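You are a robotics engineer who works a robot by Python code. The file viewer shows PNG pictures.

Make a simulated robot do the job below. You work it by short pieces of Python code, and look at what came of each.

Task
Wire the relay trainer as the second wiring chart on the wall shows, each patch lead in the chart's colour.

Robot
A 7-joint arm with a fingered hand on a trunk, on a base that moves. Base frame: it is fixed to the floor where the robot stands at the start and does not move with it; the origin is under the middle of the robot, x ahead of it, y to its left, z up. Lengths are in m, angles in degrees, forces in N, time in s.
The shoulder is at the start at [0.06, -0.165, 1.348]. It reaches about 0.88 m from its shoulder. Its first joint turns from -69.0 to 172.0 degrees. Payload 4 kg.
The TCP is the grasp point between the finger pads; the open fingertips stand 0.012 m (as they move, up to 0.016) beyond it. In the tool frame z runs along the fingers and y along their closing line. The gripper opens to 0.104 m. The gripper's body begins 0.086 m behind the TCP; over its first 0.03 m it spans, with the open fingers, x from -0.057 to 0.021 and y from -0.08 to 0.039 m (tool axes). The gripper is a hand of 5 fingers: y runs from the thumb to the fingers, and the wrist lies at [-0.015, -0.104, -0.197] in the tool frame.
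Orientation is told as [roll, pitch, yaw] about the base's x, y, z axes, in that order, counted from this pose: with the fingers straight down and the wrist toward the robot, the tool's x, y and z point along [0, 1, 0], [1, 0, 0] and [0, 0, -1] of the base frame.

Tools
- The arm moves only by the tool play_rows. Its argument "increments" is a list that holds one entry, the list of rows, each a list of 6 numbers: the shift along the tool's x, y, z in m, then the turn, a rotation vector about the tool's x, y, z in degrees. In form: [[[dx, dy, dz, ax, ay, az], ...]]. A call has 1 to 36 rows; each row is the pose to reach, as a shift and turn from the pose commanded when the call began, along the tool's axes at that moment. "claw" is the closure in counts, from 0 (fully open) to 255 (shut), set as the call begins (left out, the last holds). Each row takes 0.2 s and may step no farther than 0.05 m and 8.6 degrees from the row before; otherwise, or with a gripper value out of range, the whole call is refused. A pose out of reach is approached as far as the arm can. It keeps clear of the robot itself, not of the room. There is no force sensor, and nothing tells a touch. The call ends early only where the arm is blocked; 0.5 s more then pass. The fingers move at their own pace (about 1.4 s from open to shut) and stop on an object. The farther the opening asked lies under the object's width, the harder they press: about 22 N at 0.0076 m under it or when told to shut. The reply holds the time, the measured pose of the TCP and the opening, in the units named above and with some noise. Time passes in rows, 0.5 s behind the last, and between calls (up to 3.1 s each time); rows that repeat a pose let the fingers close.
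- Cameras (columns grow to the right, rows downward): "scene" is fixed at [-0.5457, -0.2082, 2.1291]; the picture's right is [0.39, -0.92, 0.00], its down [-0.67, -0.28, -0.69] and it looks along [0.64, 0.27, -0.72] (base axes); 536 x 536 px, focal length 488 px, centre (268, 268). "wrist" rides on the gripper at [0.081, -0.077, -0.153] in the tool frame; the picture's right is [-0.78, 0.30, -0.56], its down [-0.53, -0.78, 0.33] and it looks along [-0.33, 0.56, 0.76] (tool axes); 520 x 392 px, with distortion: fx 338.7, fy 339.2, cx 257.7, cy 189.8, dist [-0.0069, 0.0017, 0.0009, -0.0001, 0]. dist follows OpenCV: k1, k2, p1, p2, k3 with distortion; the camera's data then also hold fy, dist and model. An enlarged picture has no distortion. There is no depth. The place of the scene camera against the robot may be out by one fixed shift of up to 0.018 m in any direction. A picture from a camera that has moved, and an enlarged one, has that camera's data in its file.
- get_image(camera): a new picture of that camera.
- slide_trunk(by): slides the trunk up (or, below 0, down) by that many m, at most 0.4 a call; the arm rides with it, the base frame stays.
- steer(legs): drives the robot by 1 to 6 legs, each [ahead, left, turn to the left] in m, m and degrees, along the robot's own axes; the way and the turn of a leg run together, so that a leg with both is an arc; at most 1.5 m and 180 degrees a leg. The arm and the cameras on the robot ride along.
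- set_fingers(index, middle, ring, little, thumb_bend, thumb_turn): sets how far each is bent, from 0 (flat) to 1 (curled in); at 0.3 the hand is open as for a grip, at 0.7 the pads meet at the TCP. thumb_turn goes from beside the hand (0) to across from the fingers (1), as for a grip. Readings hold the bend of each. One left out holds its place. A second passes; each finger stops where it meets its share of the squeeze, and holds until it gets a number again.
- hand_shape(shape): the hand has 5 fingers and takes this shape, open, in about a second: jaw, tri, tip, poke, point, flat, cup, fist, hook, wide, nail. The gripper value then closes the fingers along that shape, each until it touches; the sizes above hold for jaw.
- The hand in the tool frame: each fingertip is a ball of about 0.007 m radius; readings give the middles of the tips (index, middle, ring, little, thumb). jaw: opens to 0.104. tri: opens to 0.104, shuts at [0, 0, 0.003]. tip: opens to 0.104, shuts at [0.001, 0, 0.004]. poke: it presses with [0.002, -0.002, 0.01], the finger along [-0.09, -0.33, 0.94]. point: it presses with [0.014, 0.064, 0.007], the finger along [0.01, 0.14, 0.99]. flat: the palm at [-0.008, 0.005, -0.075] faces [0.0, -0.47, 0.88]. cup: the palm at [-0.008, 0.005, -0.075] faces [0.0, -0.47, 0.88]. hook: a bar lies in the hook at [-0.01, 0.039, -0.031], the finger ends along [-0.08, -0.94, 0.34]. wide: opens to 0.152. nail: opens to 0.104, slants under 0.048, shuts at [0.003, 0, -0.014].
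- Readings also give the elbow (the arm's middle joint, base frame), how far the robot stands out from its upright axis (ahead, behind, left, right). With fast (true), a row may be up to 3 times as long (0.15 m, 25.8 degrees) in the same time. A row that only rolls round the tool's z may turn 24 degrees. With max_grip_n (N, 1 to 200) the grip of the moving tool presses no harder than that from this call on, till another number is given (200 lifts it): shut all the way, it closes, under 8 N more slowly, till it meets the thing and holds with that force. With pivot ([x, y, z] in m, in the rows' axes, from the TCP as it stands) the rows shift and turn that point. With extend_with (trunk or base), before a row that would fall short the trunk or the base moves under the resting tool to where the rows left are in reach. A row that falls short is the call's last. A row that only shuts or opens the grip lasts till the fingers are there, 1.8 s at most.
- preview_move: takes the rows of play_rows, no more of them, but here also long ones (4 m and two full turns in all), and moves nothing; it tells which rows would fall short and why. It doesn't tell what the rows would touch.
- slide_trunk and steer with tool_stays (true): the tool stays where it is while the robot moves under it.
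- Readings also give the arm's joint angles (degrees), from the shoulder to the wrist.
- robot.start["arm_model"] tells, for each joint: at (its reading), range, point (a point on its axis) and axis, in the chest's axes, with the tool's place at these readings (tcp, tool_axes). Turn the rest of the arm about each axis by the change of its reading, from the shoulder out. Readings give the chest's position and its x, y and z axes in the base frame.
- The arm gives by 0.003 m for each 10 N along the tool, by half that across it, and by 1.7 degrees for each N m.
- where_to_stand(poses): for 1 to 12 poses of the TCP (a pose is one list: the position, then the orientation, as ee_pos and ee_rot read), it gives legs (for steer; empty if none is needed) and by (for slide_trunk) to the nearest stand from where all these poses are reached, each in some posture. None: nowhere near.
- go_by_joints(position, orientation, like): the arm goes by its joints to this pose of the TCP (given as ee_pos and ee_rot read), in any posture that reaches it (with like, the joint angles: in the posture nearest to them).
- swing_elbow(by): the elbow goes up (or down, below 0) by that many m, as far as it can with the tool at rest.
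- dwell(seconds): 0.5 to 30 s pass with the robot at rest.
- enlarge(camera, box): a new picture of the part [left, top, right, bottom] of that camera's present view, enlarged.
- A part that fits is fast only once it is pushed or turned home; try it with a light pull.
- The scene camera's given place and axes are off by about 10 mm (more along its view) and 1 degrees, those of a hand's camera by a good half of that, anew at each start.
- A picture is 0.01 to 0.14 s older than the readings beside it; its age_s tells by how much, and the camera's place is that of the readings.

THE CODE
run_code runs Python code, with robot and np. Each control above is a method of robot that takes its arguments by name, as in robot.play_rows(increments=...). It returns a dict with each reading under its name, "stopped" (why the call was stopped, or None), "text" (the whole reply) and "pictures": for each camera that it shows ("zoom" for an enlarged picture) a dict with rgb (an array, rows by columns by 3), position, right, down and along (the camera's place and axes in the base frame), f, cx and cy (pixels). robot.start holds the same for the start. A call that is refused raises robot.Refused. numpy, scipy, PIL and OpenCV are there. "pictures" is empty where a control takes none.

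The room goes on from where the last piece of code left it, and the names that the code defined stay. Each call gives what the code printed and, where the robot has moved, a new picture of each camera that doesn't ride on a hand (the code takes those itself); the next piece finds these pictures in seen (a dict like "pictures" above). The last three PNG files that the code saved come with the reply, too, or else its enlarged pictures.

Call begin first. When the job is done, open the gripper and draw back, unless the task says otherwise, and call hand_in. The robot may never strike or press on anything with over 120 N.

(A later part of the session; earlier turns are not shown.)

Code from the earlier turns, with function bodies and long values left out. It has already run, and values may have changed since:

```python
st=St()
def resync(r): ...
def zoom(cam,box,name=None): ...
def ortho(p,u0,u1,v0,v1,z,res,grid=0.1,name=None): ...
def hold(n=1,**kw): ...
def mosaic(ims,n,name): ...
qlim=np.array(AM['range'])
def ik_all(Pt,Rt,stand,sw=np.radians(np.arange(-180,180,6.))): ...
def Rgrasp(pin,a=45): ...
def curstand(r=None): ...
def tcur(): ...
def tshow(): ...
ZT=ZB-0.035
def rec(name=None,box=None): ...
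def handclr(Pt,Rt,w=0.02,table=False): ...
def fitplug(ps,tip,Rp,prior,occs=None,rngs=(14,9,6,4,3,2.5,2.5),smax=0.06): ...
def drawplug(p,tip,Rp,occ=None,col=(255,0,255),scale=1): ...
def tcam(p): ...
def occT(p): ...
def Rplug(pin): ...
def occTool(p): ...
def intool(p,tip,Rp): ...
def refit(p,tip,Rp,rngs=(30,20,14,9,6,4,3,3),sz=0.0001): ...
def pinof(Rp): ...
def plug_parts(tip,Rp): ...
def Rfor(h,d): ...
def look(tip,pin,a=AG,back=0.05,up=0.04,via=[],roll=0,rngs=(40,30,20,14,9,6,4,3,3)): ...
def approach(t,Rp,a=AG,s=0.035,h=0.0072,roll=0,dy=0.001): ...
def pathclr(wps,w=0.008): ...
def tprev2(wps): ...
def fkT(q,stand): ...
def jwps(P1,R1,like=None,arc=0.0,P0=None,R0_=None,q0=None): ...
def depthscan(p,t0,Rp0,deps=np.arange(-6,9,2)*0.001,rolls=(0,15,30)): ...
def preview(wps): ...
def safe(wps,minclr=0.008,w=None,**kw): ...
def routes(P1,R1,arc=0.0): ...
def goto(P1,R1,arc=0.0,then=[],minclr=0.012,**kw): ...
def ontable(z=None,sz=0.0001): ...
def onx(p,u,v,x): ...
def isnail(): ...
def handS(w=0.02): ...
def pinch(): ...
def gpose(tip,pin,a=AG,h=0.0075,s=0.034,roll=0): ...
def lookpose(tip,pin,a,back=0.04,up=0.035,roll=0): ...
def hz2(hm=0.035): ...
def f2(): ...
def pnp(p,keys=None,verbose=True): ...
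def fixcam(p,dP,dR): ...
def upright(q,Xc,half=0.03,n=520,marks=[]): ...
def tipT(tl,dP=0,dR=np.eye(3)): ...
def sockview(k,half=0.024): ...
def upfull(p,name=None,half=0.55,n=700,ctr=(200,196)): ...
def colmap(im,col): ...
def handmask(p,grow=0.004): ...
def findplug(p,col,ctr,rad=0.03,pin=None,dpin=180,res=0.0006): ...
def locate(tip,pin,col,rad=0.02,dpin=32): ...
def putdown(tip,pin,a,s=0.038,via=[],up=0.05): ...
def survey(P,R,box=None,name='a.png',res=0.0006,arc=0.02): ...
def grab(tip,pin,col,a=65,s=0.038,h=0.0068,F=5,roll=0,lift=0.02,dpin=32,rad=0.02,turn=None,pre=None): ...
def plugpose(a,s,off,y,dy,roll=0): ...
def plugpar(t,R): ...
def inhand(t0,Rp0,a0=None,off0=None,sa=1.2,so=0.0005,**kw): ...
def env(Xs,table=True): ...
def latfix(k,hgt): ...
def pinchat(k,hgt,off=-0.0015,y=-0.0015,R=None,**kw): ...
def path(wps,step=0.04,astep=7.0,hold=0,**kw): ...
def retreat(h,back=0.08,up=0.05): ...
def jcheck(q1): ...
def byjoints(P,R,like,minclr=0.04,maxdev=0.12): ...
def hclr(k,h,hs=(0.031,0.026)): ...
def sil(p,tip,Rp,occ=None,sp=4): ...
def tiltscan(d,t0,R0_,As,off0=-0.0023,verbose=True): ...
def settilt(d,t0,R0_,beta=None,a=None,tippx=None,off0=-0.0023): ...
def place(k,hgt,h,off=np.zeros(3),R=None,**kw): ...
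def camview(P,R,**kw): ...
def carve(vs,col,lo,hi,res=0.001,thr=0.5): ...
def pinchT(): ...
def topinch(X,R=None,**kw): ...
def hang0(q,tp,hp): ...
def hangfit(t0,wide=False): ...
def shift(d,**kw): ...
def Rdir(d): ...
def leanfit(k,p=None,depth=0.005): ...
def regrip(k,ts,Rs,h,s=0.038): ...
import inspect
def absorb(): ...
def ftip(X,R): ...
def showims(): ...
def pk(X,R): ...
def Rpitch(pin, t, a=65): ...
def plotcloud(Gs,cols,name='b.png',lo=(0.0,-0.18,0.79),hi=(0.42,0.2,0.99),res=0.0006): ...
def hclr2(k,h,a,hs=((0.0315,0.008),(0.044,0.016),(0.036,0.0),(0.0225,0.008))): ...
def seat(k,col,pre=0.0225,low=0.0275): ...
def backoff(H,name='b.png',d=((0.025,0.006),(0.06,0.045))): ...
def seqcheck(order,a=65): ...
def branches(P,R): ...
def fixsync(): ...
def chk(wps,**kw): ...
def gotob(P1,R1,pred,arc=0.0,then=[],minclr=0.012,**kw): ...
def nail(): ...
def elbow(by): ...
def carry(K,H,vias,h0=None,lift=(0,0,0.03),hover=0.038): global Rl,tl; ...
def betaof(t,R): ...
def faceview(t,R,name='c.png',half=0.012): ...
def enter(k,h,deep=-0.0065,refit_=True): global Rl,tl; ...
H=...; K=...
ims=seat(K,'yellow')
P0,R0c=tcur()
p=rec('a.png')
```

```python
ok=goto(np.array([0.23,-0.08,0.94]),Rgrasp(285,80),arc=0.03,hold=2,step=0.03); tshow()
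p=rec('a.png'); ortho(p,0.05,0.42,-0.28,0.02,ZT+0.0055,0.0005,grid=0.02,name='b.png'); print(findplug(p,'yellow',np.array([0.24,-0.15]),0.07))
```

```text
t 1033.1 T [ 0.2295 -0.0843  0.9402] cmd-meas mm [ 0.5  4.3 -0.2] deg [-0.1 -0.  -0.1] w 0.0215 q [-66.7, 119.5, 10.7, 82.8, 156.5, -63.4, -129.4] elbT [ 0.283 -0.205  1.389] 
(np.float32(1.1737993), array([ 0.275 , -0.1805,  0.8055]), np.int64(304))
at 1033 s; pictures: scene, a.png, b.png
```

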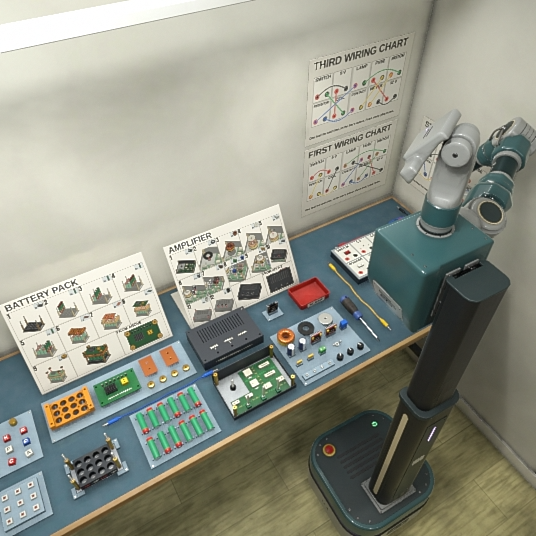

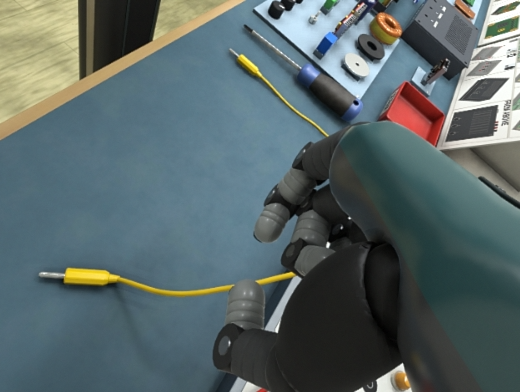

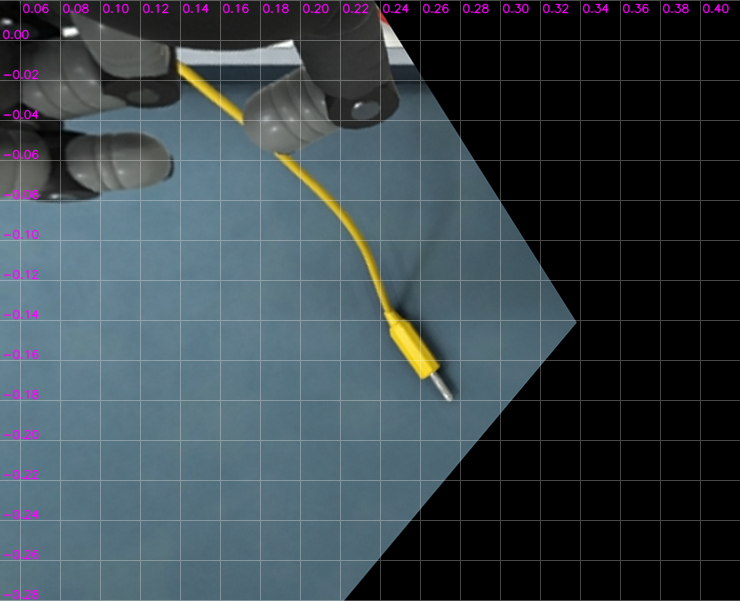

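```python
r=robot.swing_elbow(by=-0.2); st.last=r; print(r['text']); tshow()
tip=np.array([0.275,-0.1805,ZT+0.0055]); pin=304
P,R=lookpose(tip,pin,65,back=0.02,up=0.045); print(branches(P,R)); print(branches(*gpose(tip,pin,65,0.0068,0.038)), handclr(*gpose(tip,pin,65,0.0068,0.038),0.022).min()); print(preview([(P,R),gpose(tip,pin,65,0.0068,0.038)]))
```

```text
t: 1033.6
ee_pos: [0.8249, -0.2261, 0.9403]
ee_rot: [9.9, 0.0, 159.1]
grip_width: 0.0215
shape: nail
bend: [0.72, 0.93, 0.95, 0.96, 0.5, 1.0]
fingertips: [[0.0035, 0.0173, -0.0139], [-0.0086, -0.0046, -0.0481], [-0.0247, -0.0073, -0.0555], [-0.0357, -0.008, -0.0624], [0.0033, -0.018, -0.0151]]
joint angles: [-66.6, 119.4, 10.6, 82.9, 156.4, -63.3, -129.4]
elbow: [0.7973, -0.358, 1.3878]
out of reach, approached as far as the arm can: row 1
trunk travel left (down, up): [-0.83, 0.08]
robot x, y, heading: [0.2988, -0.2563, 52.7]
stands out: [0.482, 0.24, 0.24, 0.547]
chest position: [0.3037, -0.2557, 1.3383]
chest axes: [[0.6092, 0.7931, -0.0019], [-0.793, 0.6092, 0.0039], [0.0043, -0.0009, 1.0]]
t 1033.6 T [ 0.2295 -0.0845  0.9403] cmd-meas mm [ 0.5  4.5 -0.3] deg [-0.1 -0.  -0.1] w 0.0215 q [-66.6, 119.4, 10.6, 82.9, 156.4, -63.3, -129.4] elbT [ 0.285 -0.207  1.388] 
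[([67, 2, 121, 69, 69, 85, -6], 25), ([62, 62, -112, 69, -63, 81, 59], 33), ([62, 62, -112, 69, 117, -81, -121], 33), ([55, -2, 101, 69, -92, -98, 172], 0)]
[([59, 5, 119, 60, 74, 85, -3], 27), ([51, 58, -104, 60, -66, 80, 55], 34), ([51, 58, -104, 60, 114, -80, -125], 34)] 0.033829662162448246
would fall short: row 1, 2 (row 1: joint 1, 5 at its end (1 is at the shoulder); short by 0.113 m and 23.0 degrees; another posture of the arm reaches the last pose; with extend_with the robot looks for a place from which the rows are in reach)
at 1034 s; pictures: scene
```

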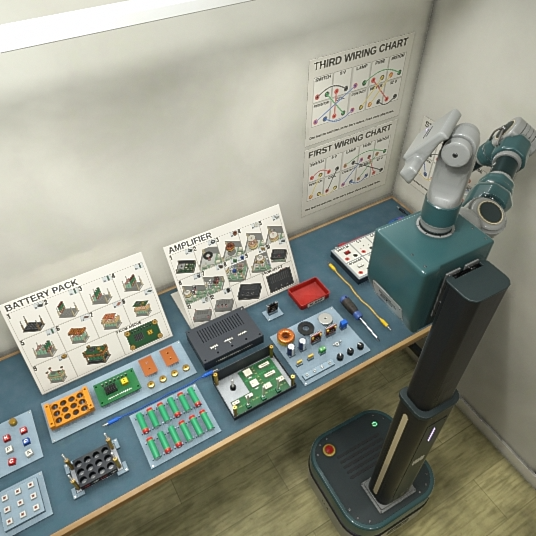

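```python
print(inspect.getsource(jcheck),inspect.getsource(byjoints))
Pq,Rq=np.array([0.22,-0.11,0.95]),Rgrasp(290,78)
qs,el,_,_=ik_all(Pq,Rq,curstand())
for tgt in ([60,62,-112,85,120,-80,-125],[20,68,-70,85,130,-70,-125],[-10,62,-20,85,110,-90,-125]):
    i=np.abs(qs-tgt).sum(1).argmin(); print(np.round(qs[i]),np.round(el[i],3),jcheck(qs[i]))
```

```text
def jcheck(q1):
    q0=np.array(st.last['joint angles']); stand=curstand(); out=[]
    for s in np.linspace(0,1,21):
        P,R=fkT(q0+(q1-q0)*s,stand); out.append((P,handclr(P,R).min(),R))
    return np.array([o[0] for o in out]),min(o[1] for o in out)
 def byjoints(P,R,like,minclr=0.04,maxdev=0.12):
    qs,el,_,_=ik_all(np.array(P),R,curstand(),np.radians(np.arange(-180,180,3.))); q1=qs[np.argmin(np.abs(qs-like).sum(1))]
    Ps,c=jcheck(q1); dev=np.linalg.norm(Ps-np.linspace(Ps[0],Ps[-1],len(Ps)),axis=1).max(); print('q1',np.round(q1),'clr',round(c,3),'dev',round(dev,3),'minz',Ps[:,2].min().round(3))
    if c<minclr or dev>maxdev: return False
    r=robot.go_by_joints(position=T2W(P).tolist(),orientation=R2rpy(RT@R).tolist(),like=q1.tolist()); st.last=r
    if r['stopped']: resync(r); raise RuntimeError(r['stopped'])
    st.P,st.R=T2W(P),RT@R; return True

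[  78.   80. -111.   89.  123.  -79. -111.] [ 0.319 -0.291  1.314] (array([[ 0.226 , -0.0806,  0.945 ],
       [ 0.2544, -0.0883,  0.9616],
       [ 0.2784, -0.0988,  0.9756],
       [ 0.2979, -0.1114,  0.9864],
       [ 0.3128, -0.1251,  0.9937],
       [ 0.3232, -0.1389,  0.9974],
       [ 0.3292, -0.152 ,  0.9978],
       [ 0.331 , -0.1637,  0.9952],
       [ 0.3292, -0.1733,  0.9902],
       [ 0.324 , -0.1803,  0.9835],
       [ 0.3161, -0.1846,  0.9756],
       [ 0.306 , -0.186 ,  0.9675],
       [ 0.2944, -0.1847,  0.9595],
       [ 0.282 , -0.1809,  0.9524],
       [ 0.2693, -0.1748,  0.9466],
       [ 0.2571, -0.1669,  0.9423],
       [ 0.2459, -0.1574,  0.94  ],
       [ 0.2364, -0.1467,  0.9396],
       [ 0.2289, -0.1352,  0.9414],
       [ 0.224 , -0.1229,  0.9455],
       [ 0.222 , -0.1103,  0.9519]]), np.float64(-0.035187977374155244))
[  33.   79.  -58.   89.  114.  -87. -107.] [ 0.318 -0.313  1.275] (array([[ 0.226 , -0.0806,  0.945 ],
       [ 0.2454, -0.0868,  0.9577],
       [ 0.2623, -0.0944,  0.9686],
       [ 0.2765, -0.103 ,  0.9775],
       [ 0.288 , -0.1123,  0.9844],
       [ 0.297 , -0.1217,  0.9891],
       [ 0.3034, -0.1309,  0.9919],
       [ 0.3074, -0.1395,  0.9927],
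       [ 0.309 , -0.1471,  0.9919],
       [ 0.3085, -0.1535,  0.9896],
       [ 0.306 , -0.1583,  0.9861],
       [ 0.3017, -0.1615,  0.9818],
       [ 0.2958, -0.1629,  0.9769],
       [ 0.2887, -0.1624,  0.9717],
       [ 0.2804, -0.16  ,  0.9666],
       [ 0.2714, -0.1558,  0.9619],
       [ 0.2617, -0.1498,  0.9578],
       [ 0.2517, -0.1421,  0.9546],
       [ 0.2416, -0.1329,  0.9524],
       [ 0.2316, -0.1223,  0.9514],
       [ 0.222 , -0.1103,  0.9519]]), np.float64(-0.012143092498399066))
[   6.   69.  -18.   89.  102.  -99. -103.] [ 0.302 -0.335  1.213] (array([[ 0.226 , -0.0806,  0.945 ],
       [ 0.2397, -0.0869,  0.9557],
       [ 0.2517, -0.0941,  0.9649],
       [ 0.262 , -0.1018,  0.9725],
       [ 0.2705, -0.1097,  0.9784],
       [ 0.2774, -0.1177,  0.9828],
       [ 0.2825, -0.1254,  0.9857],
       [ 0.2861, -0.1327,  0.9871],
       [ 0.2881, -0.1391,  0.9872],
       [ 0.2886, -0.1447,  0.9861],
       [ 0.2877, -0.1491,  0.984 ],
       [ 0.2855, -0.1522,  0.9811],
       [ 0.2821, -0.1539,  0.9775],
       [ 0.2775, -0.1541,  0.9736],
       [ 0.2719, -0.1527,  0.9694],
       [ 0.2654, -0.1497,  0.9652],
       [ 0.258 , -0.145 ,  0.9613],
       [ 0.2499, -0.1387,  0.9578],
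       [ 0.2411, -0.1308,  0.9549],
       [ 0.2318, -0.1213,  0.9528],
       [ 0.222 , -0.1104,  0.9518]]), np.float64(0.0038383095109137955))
at 1034 s; pictures: none, as the robot has not moved
```

```python
Pq,Rq=np.array([0.12,-0.11,0.97]),Rgrasp(270,80)
print(safe([(Pq,Rq)],step=0.03,hold=1)); tshow()
qs,el,_,_=ik_all(Pq,Rq,curstand()); mar=np.minimum(qs-qlim[:,0],qlim[:,1]-qs).min(1)
for tgt in ([60,62,-112,95,120,-80,-125],[20,68,-70,95,130,-70,-125],[-10,62,-20,95,110,-90,-125]):
    i=np.abs(qs-tgt).sum(1).argmin(); Ps,c=jcheck(qs[i]); print(np.round(qs[i]),np.round(el[i],3),round(c,3),Ps.min(0),Ps.max(0))
```

```text
True
t 1035.0 T [ 0.1179 -0.1131  0.9714] cmd-meas mm [ 2.1  3.1 -1.4] deg [0.2 0.1 0.2] w 0.0214 q [-50.2, 109.8, 6.8, 109.3, 142.4, -46.6, -97.4] elbT [ 0.309 -0.268  1.395] 
[ 64.  85. -94. 108. 121. -61. -83.] [ 0.325 -0.325  1.314] 0.105 [ 0.1164 -0.1366  0.9701] [ 0.1736 -0.1104  0.9878]
[ 18.  83. -45. 108. 116. -66. -80.] [ 0.323 -0.338  1.291] 0.122 [ 0.1164 -0.1275  0.9715] [ 0.1574 -0.1105  0.9855]
[-10.  66.  -2. 108. 101. -85. -74.] [ 0.296 -0.372  1.195] 0.132 [ 0.1164 -0.127   0.9714] [ 0.1416 -0.1105  0.9868]
at 1035 s; pictures: scene
```

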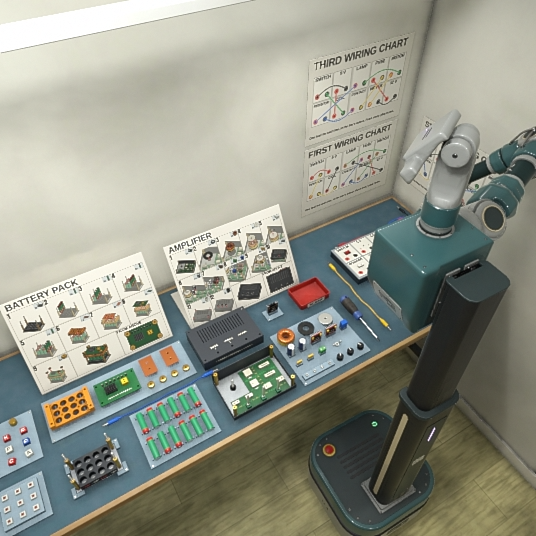

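```python
def repose(like):
    Pq,Rq=tcur(); qs,el,_,_=ik_all(Pq,Rq,curstand(),np.radians(np.arange(-180,180,3.))); q1=qs[np.abs(qs-like).sum(1).argmin()]; Ps,c=jcheck(q1)
    print(np.round(q1),round(c,3),Ps.min(0),Ps.max(0))
    if c<0.04: return False
    r=robot.go_by_joints(position=list(st.last['ee_pos']),orientation=list(st.last['ee_rot']),like=q1.tolist()); st.last=r
    if r['stopped']: print(r['text']); resync(r); fixsync(); return False
    tshow(); return True
try: repose([-10,66,-2,108,101,-85,-74])
except robot.Refused as e: print('refused',e)
p=rec('a.png'); pnp(p)
```

```text
[-10.  66.  -2. 108. 101. -85. -74.] 0.132 [ 0.1164 -0.127   0.9714] [ 0.1416 -0.1105  0.9868]
t 1037.0 T [ 0.1173 -0.1131  0.9726] cmd-meas mm [ 2.7  3.1 -2.6] deg [ 0.2 -0.2  0.5] w 0.0214 q [-9.9, 66.0, -2.5, 109.4, 101.6, -84.4, -72.3] elbT [ 0.292 -0.374  1.196] 
pnp: none
at 1037 s; pictures: scene, a.png
```

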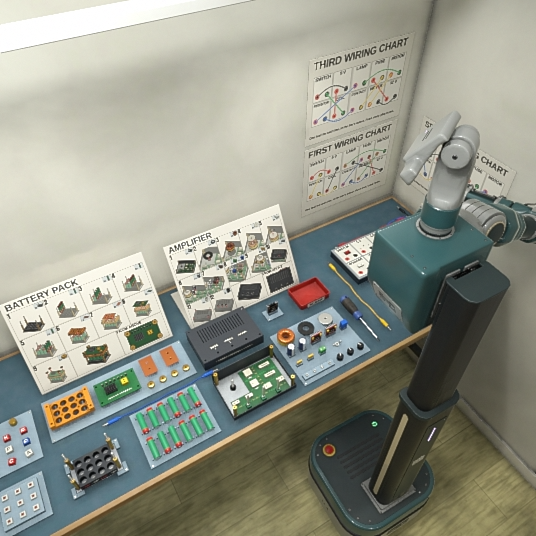

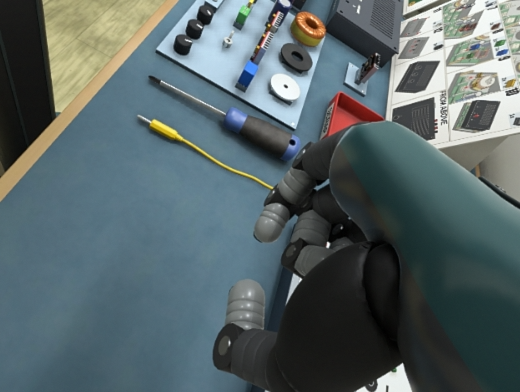

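```python
tip=np.array([0.275,-0.1805,ZT+0.0055]); pin=304
P,R=lookpose(tip,pin,65,back=0.02,up=0.045)
print(preview([(P+[0,0,0.04],R),(P,R),gpose(tip,pin,65,0.0068,0.038)]))
ok=safe([(P+[0,0,0.04],R),(P,R)],hold=2,step=0.025); tshow(); p=rec('a.png')
if ok:
    st.a0=65; g=grab(tip,pin,'yellow',F=12,h=0.0062); showims()
    if g: tl,Rl=g
tshow()
```

```text
every row is in reach
t 1039.5 T [ 0.2449 -0.143   0.8405] cmd-meas mm [ 2.   4.3 -2.3] deg [ 0.3 -0.1  0.2] w 0.0214 q [19.4, 57.7, -41.3, 71.1, 84.9, -103.7, -115.1] elbT [ 0.269 -0.294  1.159] 
look 0.94 [ 0.2762 -0.1774  0.8055] -54.6 moved 1.7 {'n': 129, 'inl': 0.95, 'med': 0.05}
near [ 0.2765 -0.1782  0.8055] -54.3 {'n': 157, 'inl': 0.93, 'med': 0.12}
inhand a 64.3 s,off,y [37.2 -2.5 -3.1] dy -0.068 gap 20.1 sc 0.88 {'n': 164, 'inl': 0.99, 'med': 0.1}
t 1046.3 T [ 0.2529 -0.155   0.8133] cmd-meas mm [ 2.6  4.1 -1.4] deg [0.5 0.1 0.3] w 0.0055 q [18.6, 55.7, -42.7, 66.9, 82.1, -101.7, -119.3] elbT [ 0.261 -0.291  1.149]
at 1046 s; pictures: scene, a.png, c.png
```

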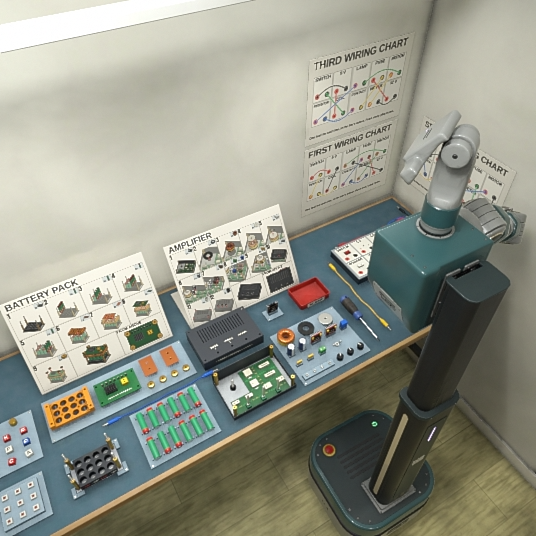

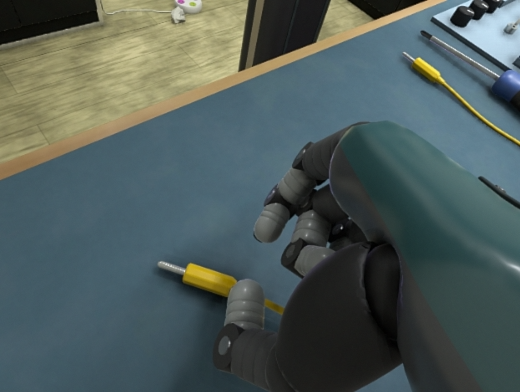

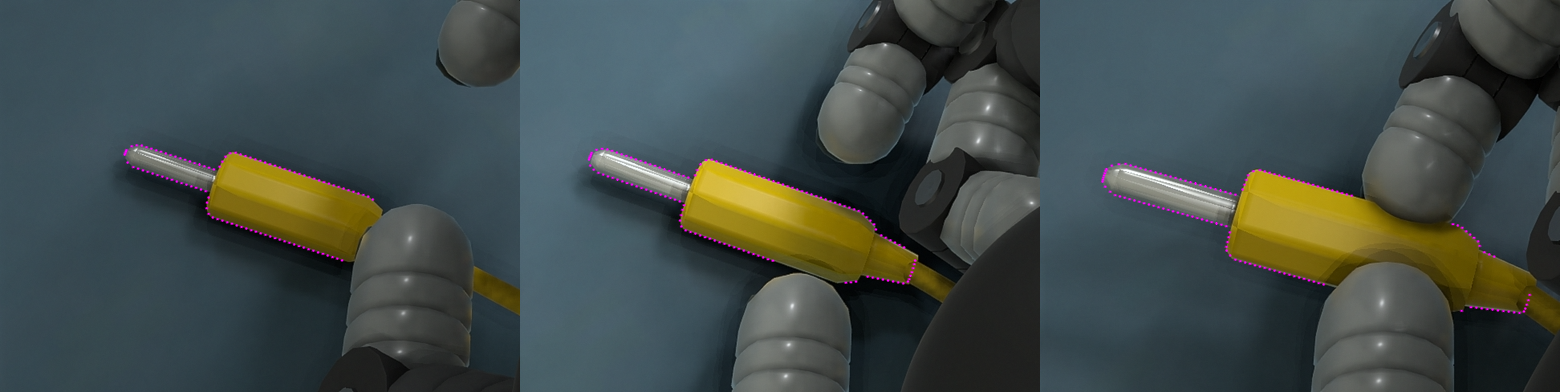

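```python
K=(5,1); H=51
assert safe([pk((0.22,-0.135,0.85),Rpitch(275,5)),pk((0.19,-0.12,0.87),Rpitch(250,30))],step=0.02,astep=5)
carry(K,H,[(0.16,-0.09,0.875),(0.165,-0.05,0.895),(0.172,0.0,0.902),(0.187,0.05,0.89)],lift=(0,0,0.005),hover=0.045)
```

```text
[(41, [8.0, 18.5, 13.7]), (46, [8.7, 17.9, 12.8]), (51, [7.5, 16.6, 13.0]), (56, [6.0, 14.7, 11.7]), (61, [6.1, 12.3, 11.7])]
t 1054.0 T [ 0.1627 -0.0825  0.9104] cmd-meas mm [ 2.   3.4 -1.1] deg [ 0.3 -0.3  0.2] w 0.0052 q [-49.2, 27.4, 11.5, 118.1, 41.9, 1.2, -84.3] elbT [ 0.142 -0.578  1.125] 
inhand a 64.8 s,off,y [37.4 -2.4 -3.3] dy -0.059 gap 20.1 sc 0.7 {'n': 173, 'inl': 0.7, 'med': 0.47}
t 1058.2 T [0.1942 0.0881 0.9154] cmd-meas mm [ 0.3  3.1 -0.7] deg [ 0.4  0.1 -0. ] w 0.0052 q [-16.6, 28.4, 6.6, 101.6, 41.1, -15.2, -84.3] elbT [ 0.148 -0.436  1.044] 
pnp [(3, 1), (5, 1)] d mm [ 0.1 -0.5  0.2] deg [-0.04 -0.1   0.06] res 0.01
inhand a 65.1 s,off,y [37.5 -2.4 -3.3] dy -0.054 gap 20.1 sc 0.69 {'n': 173, 'inl': 0.82, 'med': 0.26}
[ 7.4 16.8 12.8]
at 1058 s; pictures: scene, b.png, c.png
```

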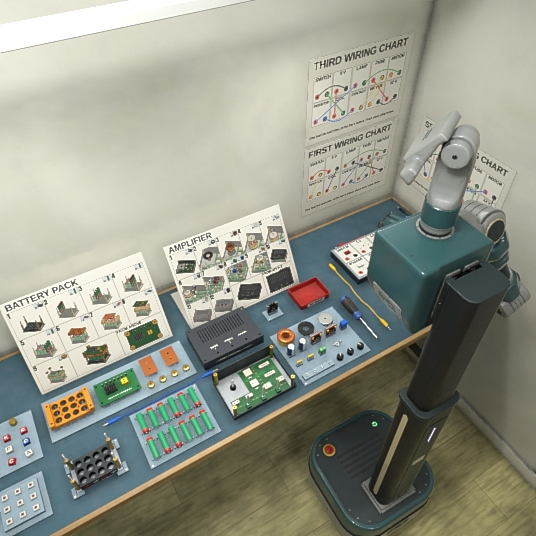

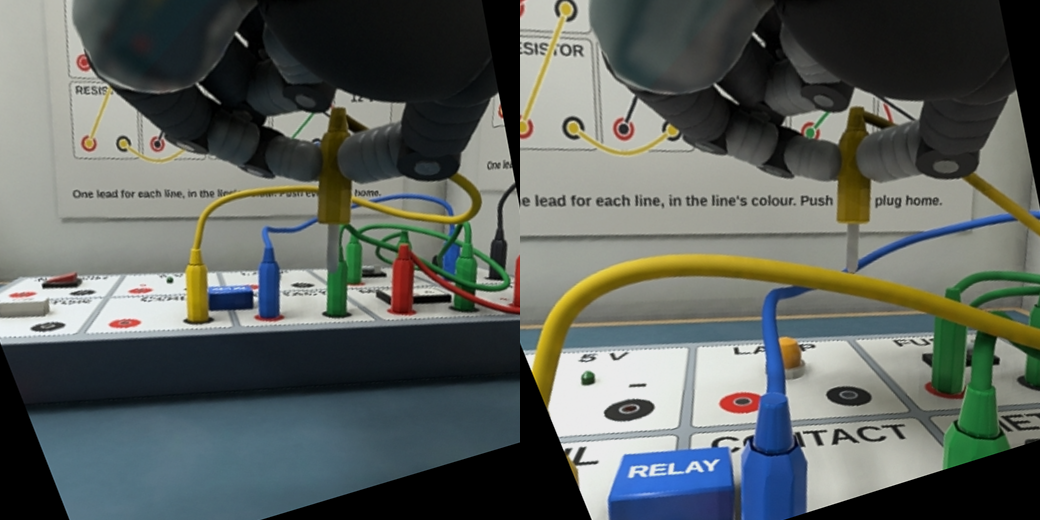

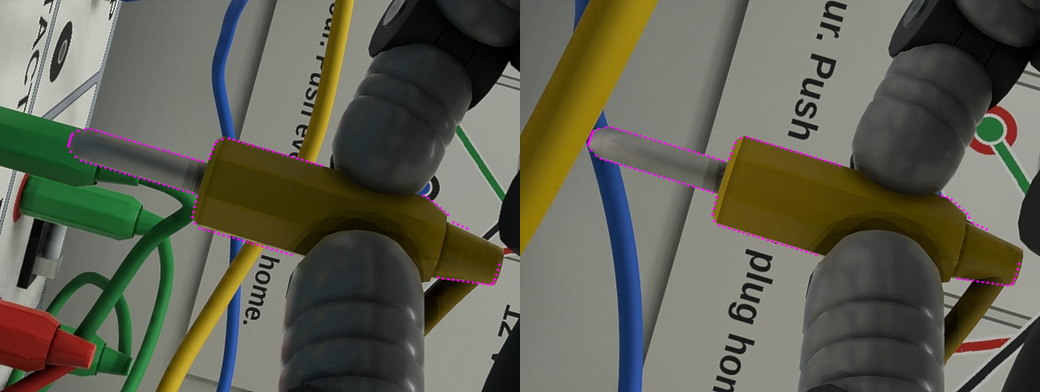

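```python
place(K,0.032,H,step=0.005,hold=2); p=rec(); i0=upfull(p,n=520)['rgb']
place(K,0.02,H,step=0.005,hold=2); p=rec(); st.dP,st.dR=pnp(p); i1=upfull(p,n=520)['rgb']; mosaic([i0,i1],2,'b.png')
```

```text
pnp [(3, 1), (5, 1)] d mm [-0.3 -1.2  0.8] deg [-0.06 -0.02  0.05] res 0.01
at 1060 s; pictures: scene, b.png
```

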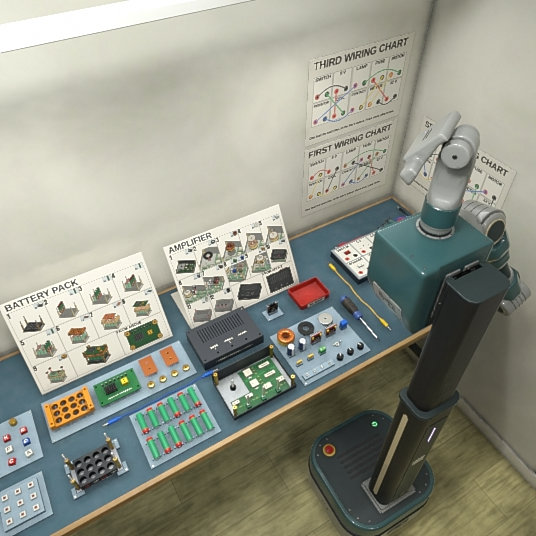

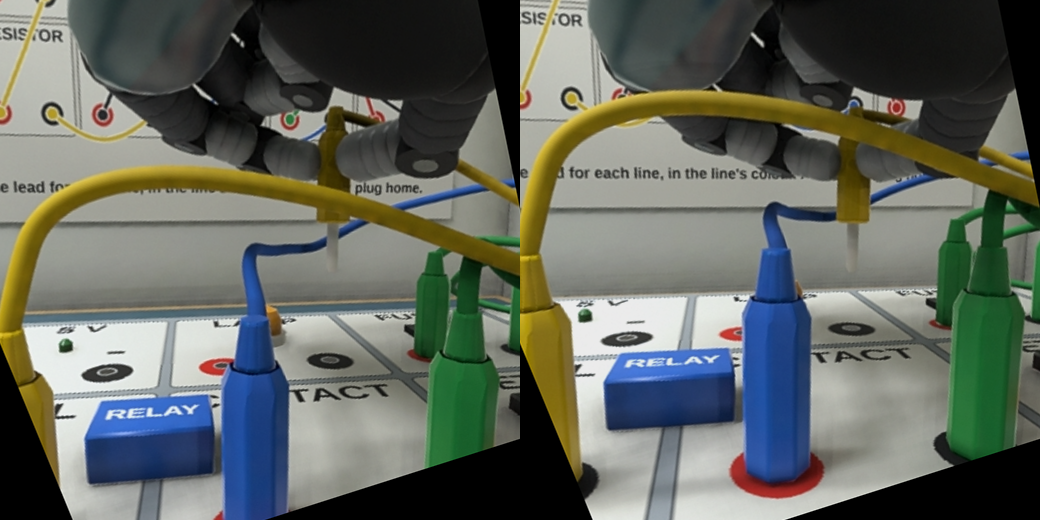

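```python
ims=enter(K,H); mosaic(ims,3,'c.png')
```

```text
pnp [(3, 1), (5, 1)] d mm [-0.3 -1.4  0.6] deg [-0.06  0.05  0.03] res 0.01
inhand a 65.5 s,off,y [37.5 -2.6 -3.2] dy -0.056 gap 20.1 sc 0.61 {'n': 159, 'inl': 0.81, 'med': 0.24}
tip change [ 0.04  0.04 -0.02]
latfix mm [-0.25  0.07 -0.05]
t 1065.0 T [0.1938 0.0873 0.8646] cmd-meas mm [ 1.3  5.  -1.8] deg [ 0.1  0.1 -0.1] w 0.0053 q [-14.7, 31.2, -1.4, 91.7, 42.9, -3.4, -84.7] elbT [ 0.162 -0.423  1.047]
at 1065 s; pictures: scene, c.png
```

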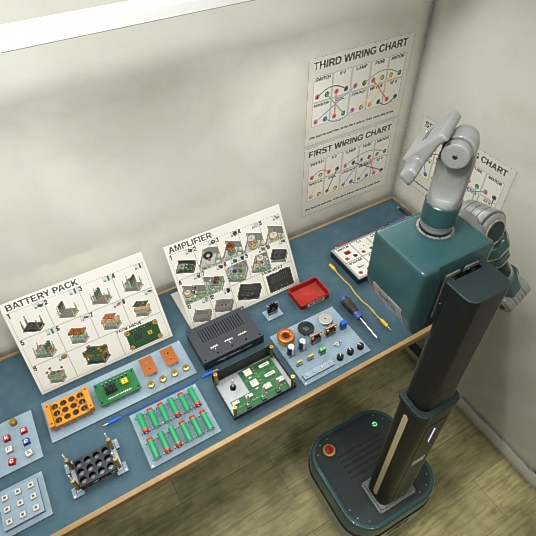

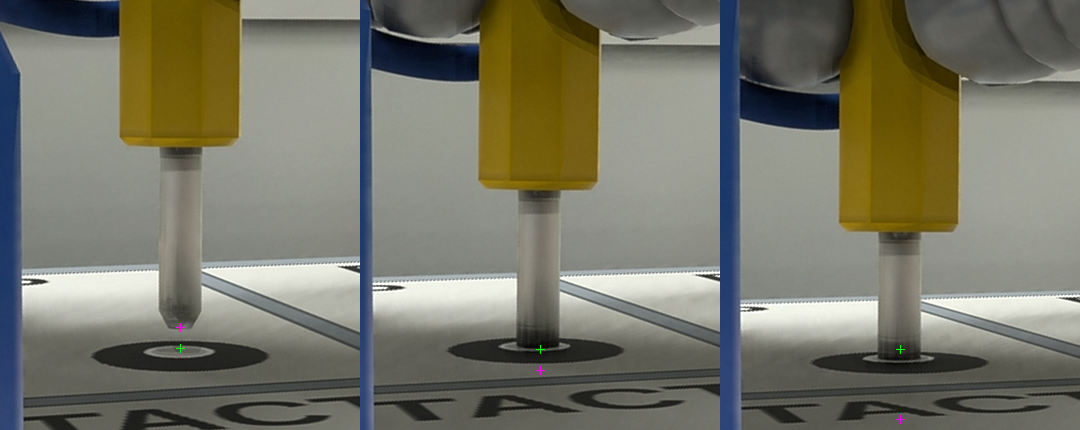

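```python
ims=seat(K,'yellow',pre=0.0245); mosaic(ims,4,'c.png'); backoff(H,d=((0.014,0.02),(0.04,0.075)))
```

```text
0.0002 [0.76, 0.95, 0.97, 0.98, 0.51, 1.0] [[4.2, 5.8, -14.8], [-9.3, -2.3, -50.3], [-25.1, -7.2, -58.5], [1.5, -7.1, -15.2]]
t 1073.5 T [0.1957 0.0897 0.8669] cmd-meas mm [ 1.4  2.3 -7.4] deg [-0.4 -0.1 -0. ] w 0.0002 q [-14.5, 32.0, -1.8, 91.4, 42.7, -2.6, -83.6] elbT [ 0.165 -0.421  1.052]
at 1079 s; pictures: scene, c.png, b.png
```

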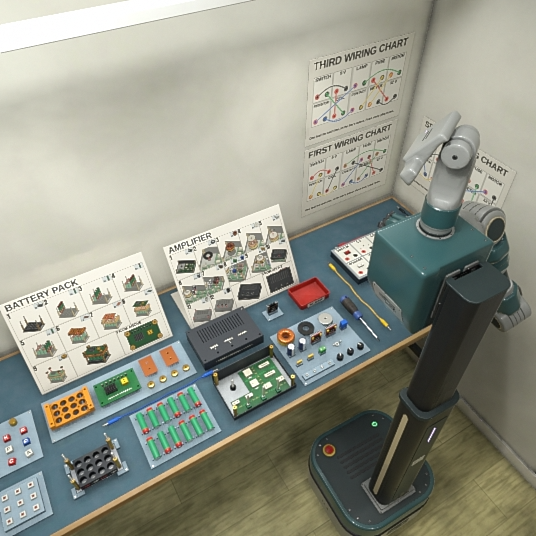

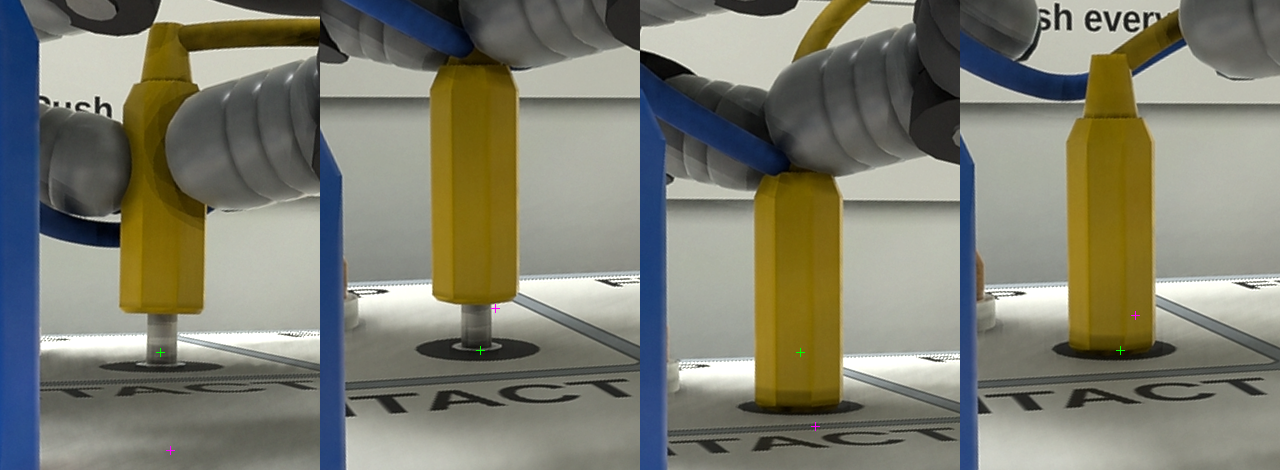

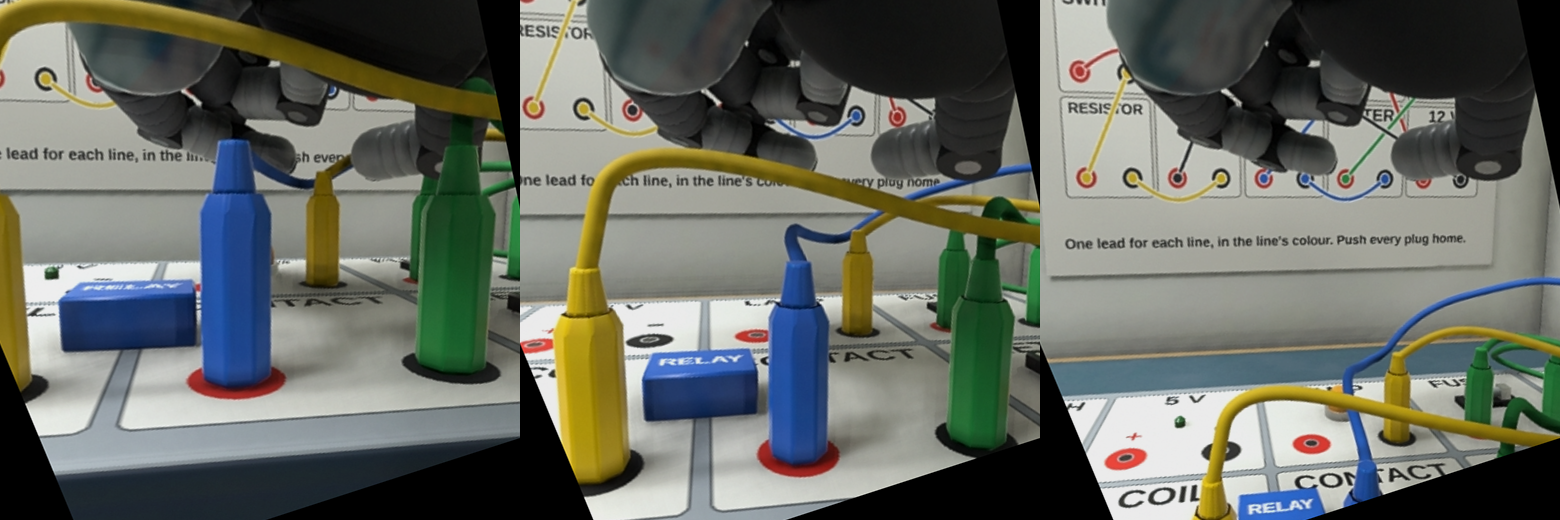

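```python
st.dP=np.zeros(3); st.dR=np.eye(3)
P0,R0c=tcur(); safe([(P0+[-0.03,0.0,0.04],R0c)],step=0.02)
for yaw in (240,255,270):
    R=Rgrasp(yaw,90); print(yaw,branches(*ftip((0.05,0.16,ZT+0.009),R)),branches(*ftip((0.05,0.215,ZT+0.009),R)))
R=Rgrasp(250,90)
ok=goto(np.array([0.075,0.18,0.93]),R,arc=0.03,hold=2,step=0.03); tshow()
st.last=robot.hand_shape(shape='poke'); hold(4); f2(); TIPK=np.array(st.last['fingertips'][0])
p=rec('a.png'); print(pnp(p)[0]); print(findplug(p,'red',np.array([0.047,0.175]),0.02,180,30))
```

```text
240 [([72, -5, 128, 53, 117, 68, 48], 17), ([58, 40, -93, 53, -51, 38, 102], 50), ([48, 39, -70, 53, 108, -45, -72], 50), ([72, -5, 128, 53, -63, -68, -132], 17)] [([61, 2, 98, 24, 138, 68, 70], 22), ([65, 24, -120, 24, -13, 47, 83], 22), ([60, 25, -94, 24, 140, -49, -90], 22), ([52, 4, 57, 24, -4, -71, -101], 22)]
255 [([68, -2, 122, 41, 113, 75, 47], 20), ([64, 34, -107, 41, -32, 49, 79], 39), ([54, 34, -79, 41, 121, -55, -93], 39), ([45, -1, 53, 41, -1, -89, -113], 21)] []
270 [([58, 2, 86, 24, 140, 85, 50], 21), ([65, 24, -120, 24, -19, 64, 62], 21), ([61, 25, -100, 24, 142, -66, -114], 21), ([52, 5, 51, 24, -6, -88, -123], 21)] []
t 1083.0 T [0.0752 0.1765 0.9293] cmd-meas mm [-0.2  3.5  0.7] deg [ 0.3 -0.1  0.2] w 0.0212 q [37.1, 23.4, -5.8, 61.9, 58.3, -90.0, -74.5] elbT [ 0.126 -0.162  1.097] 
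0.0 [0.71, 0.93, 0.95, 0.96, 1.0, 1.0] [[3.6, 1.3, 2.8], [-8.5, -2.8, -47.1], [-25.3, -6.2, -55.0], [6.2, -2.6, -41.9]]
pnp [(0, 1), (1, 1)] d mm [-0.3 -0.6  0.2] deg [-0.08  0.04 -0.1 ] res 0.02
[-0.0003 -0.0006  0.0002]
(np.float32(1.1786362), array([0.0156, 0.1756, 0.8055]), np.int64(178))
at 1086 s; pictures: scene, a.png
```

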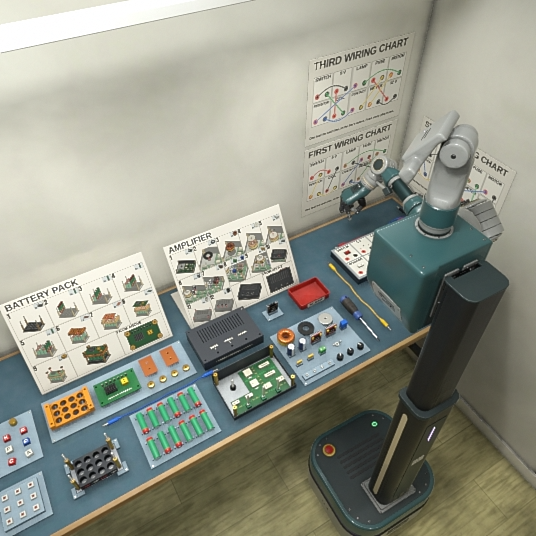

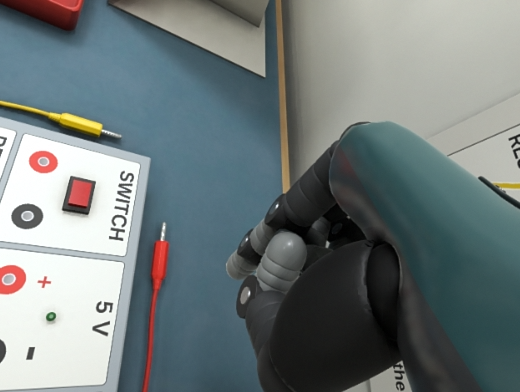

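```python
R=Rgrasp(232,90); R2=Rgrasp(215,88)
chk([ftip((0.049,0.163,ZT+0.06),R),ftip((0.049,0.1605,ZT+0.03),R),ftip((0.049,0.160,ZT+0.009),R)],step=0.012,astep=4,hold=2); tshow(); i0=upfull(rec(),n=500)['rgb']
chk([ftip((0.049,0.18,ZT+0.009),R),ftip((0.049,0.208,ZT+0.009),R2)],step=0.006,hold=1); i1=upfull(rec(),n=500)['rgb']
chk([ftip((0.049,0.203,ZT+0.02),R2),ftip((0.08,0.21,ZT+0.07),Rgrasp(190,75))],step=0.015,hold=1); tshow(); nail()
mosaic([i0,i1],2,'c.png'); p=rec('a.png'); print(findplug(p,'red',np.array([0.052,0.22]),0.025,165,40))
```

```text
t 1088.7 T [0.0517 0.1609 0.8161] cmd-meas mm [ 0.6  1.2 -4.3] deg [0.2 0.2 0.1] w 0.0 q [25.4, 17.5, -2.6, 61.1, 50.1, -69.8, -66.6] elbT [ 0.094 -0.208  1.052] 
t 1092.8 T [0.0836 0.2065 0.8727] cmd-meas mm [ 0.7  3.  -0.9] deg [0.3 0.1 0.3] w 0.0 q [27.3, 15.2, 7.0, 65.4, 38.2, -66.4, -23.6] elbT [ 0.084 -0.197  1.054] 
(np.float32(1.2024962), array([0.0232, 0.232 , 0.8055]), np.int64(161))
at 1097 s; pictures: scene, c.png, a.png
```

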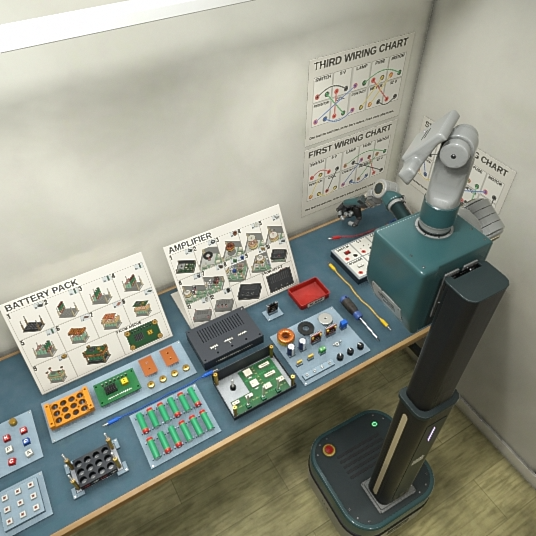

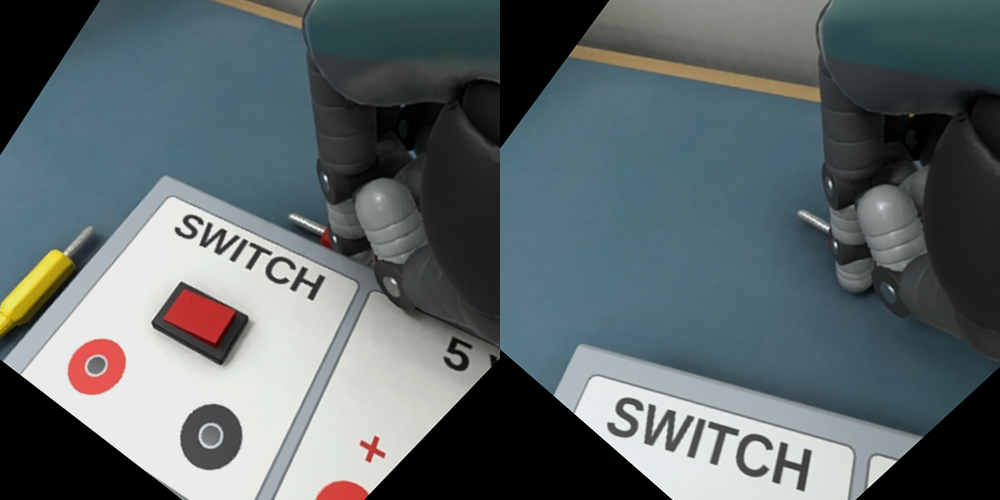

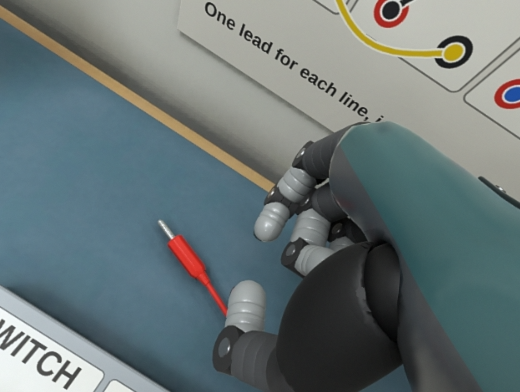

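```python
tip=np.array([0.0232,0.232,ZT+0.0055]); pin=161
P,R=lookpose(tip,pin,65,back=0.03,up=0.045); print(handclr(P,R,0.022).min(),handclr(*gpose(tip,pin,65,0.0068,0.038),0.022).min())
ok=safe([(P+[0,0,0.02],R),(P,R)],hold=2,step=0.02)
if ok:
    st.a0=65; g=grab(tip,pin,'red',F=18,h=0.0066); showims(); f2()
    if g: tl,Rl=g; hold(10); f2(); tl,Rl,im=inhand(tl,Rl); faceview(tl,Rl,'b.png')
```

```text
0.024518831878189214 0.012692334670155046
look 1.16 [0.0237 0.2315 0.8056] 160.1 moved 0.7 {'n': 165, 'inl': 0.97, 'med': 0.14}
near [0.0237 0.2326 0.8057] 159.6 {'n': 166, 'inl': 0.95, 'med': 0.1}
inhand a 65.7 s,off,y [37.5 -2.3 -2.5] dy 0.022 gap 20.4 sc 0.82 {'n': 170, 'inl': 0.79, 'med': 0.27}
0.0054 [0.75, 1.0, 1.0, 1.0, 0.5, 1.0] [[2.5, 8.0, -13.1], [-9.3, -2.5, -59.5], [-26.2, -4.2, -65.4], [2.7, -12.2, -15.9]]
0.0054 [0.75, 1.0, 1.0, 1.0, 0.5, 1.0] [[2.5, 8.0, -13.1], [-9.3, -2.5, -59.5], [-26.3, -4.4, -66.1], [2.7, -12.2, -15.9]]
inhand a 65.7 s,off,y [37.5 -2.4 -2.4] dy 0.022 gap 20.4 sc 0.81 {'n': 174, 'inl': 0.82, 'med': 0.22}
at 1107 s; pictures: scene, c.png, b.png
```

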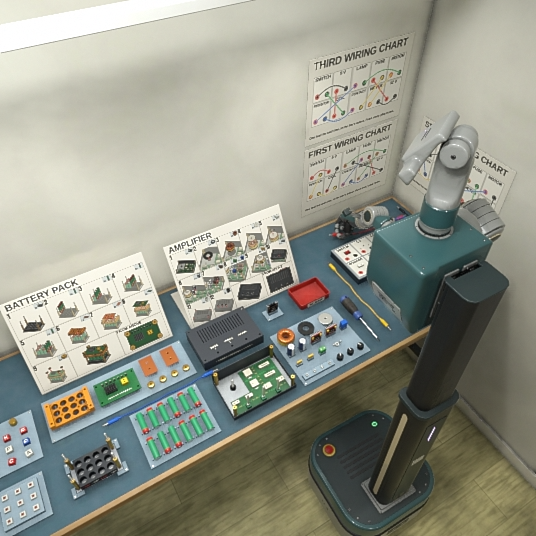

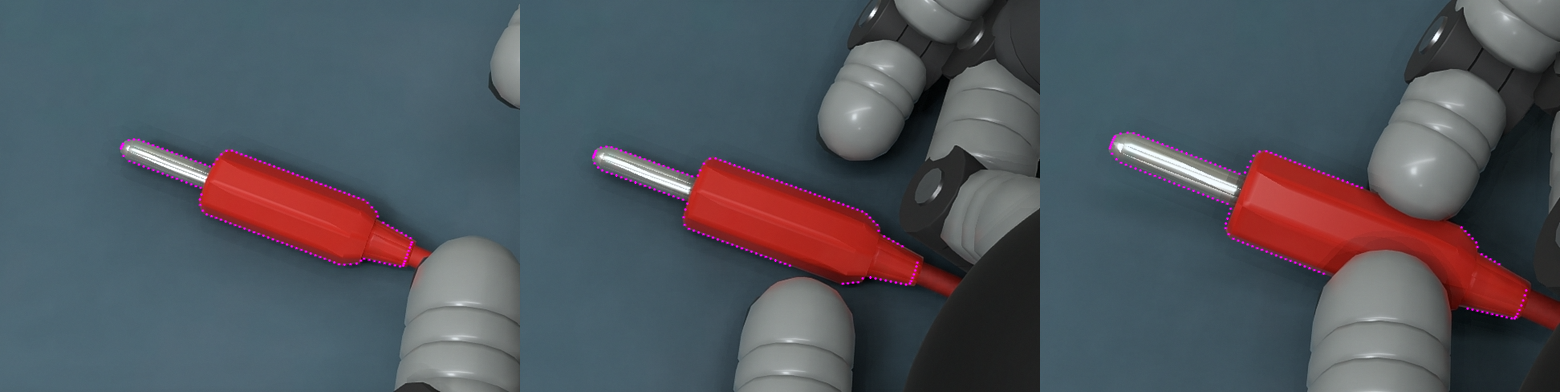

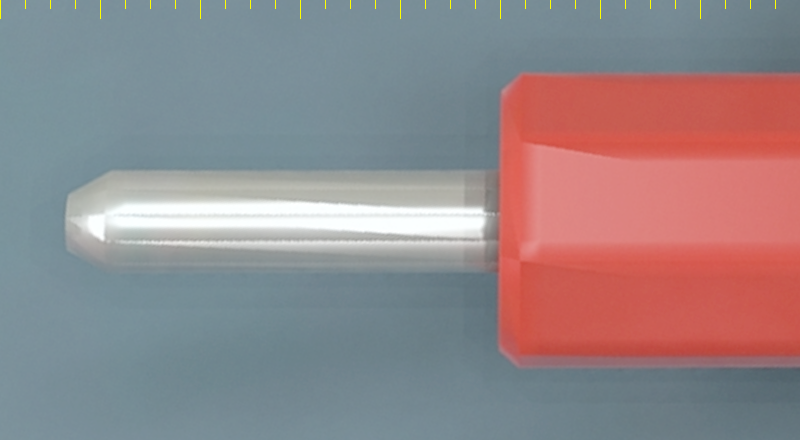

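```python
wps=[pk((0.07,0.225,0.86),Rpitch(165,10)),pk((0.10,0.23,0.90),Rpitch(180,50)),pk((0.11,0.23,0.95),Rpitch(200,90)),pk((0.08,0.235,1.02),Rpitch(225,90)),pk((0.02,0.235,1.075),Rpitch(240,90)),pk((-0.05,0.235,1.075),Rpitch(240,90))]
print(safe(wps,step=0.015,astep=5,hold=4)); tshow()
p=rec(); upfull(p,'a.png'); tl,Rl,im=inhand(tl,Rl); faceview(tl,Rl,'b.png'); z=zoom('scene',[270,140,420,290],'c.png')
```

```text
True
t 1116.0 T [-0.045   0.2444  1.0714] cmd-meas mm [2.  2.7 0.8] deg [0.4 0.  0.1] w 0.0053 q [36.7, 35.6, -47.9, 104.4, 1.8, -48.7, -22.9] elbT [ 0.176 -0.187  1.113] 
inhand a 65.4 s,off,y [37.7 -2.4 -2.6] dy 0.047 gap 20.0 sc 0.72 {'n': 177, 'inl': 0.75, 'med': 0.39}
at 1118 s; pictures: scene, a.png, b.png, c.png
```

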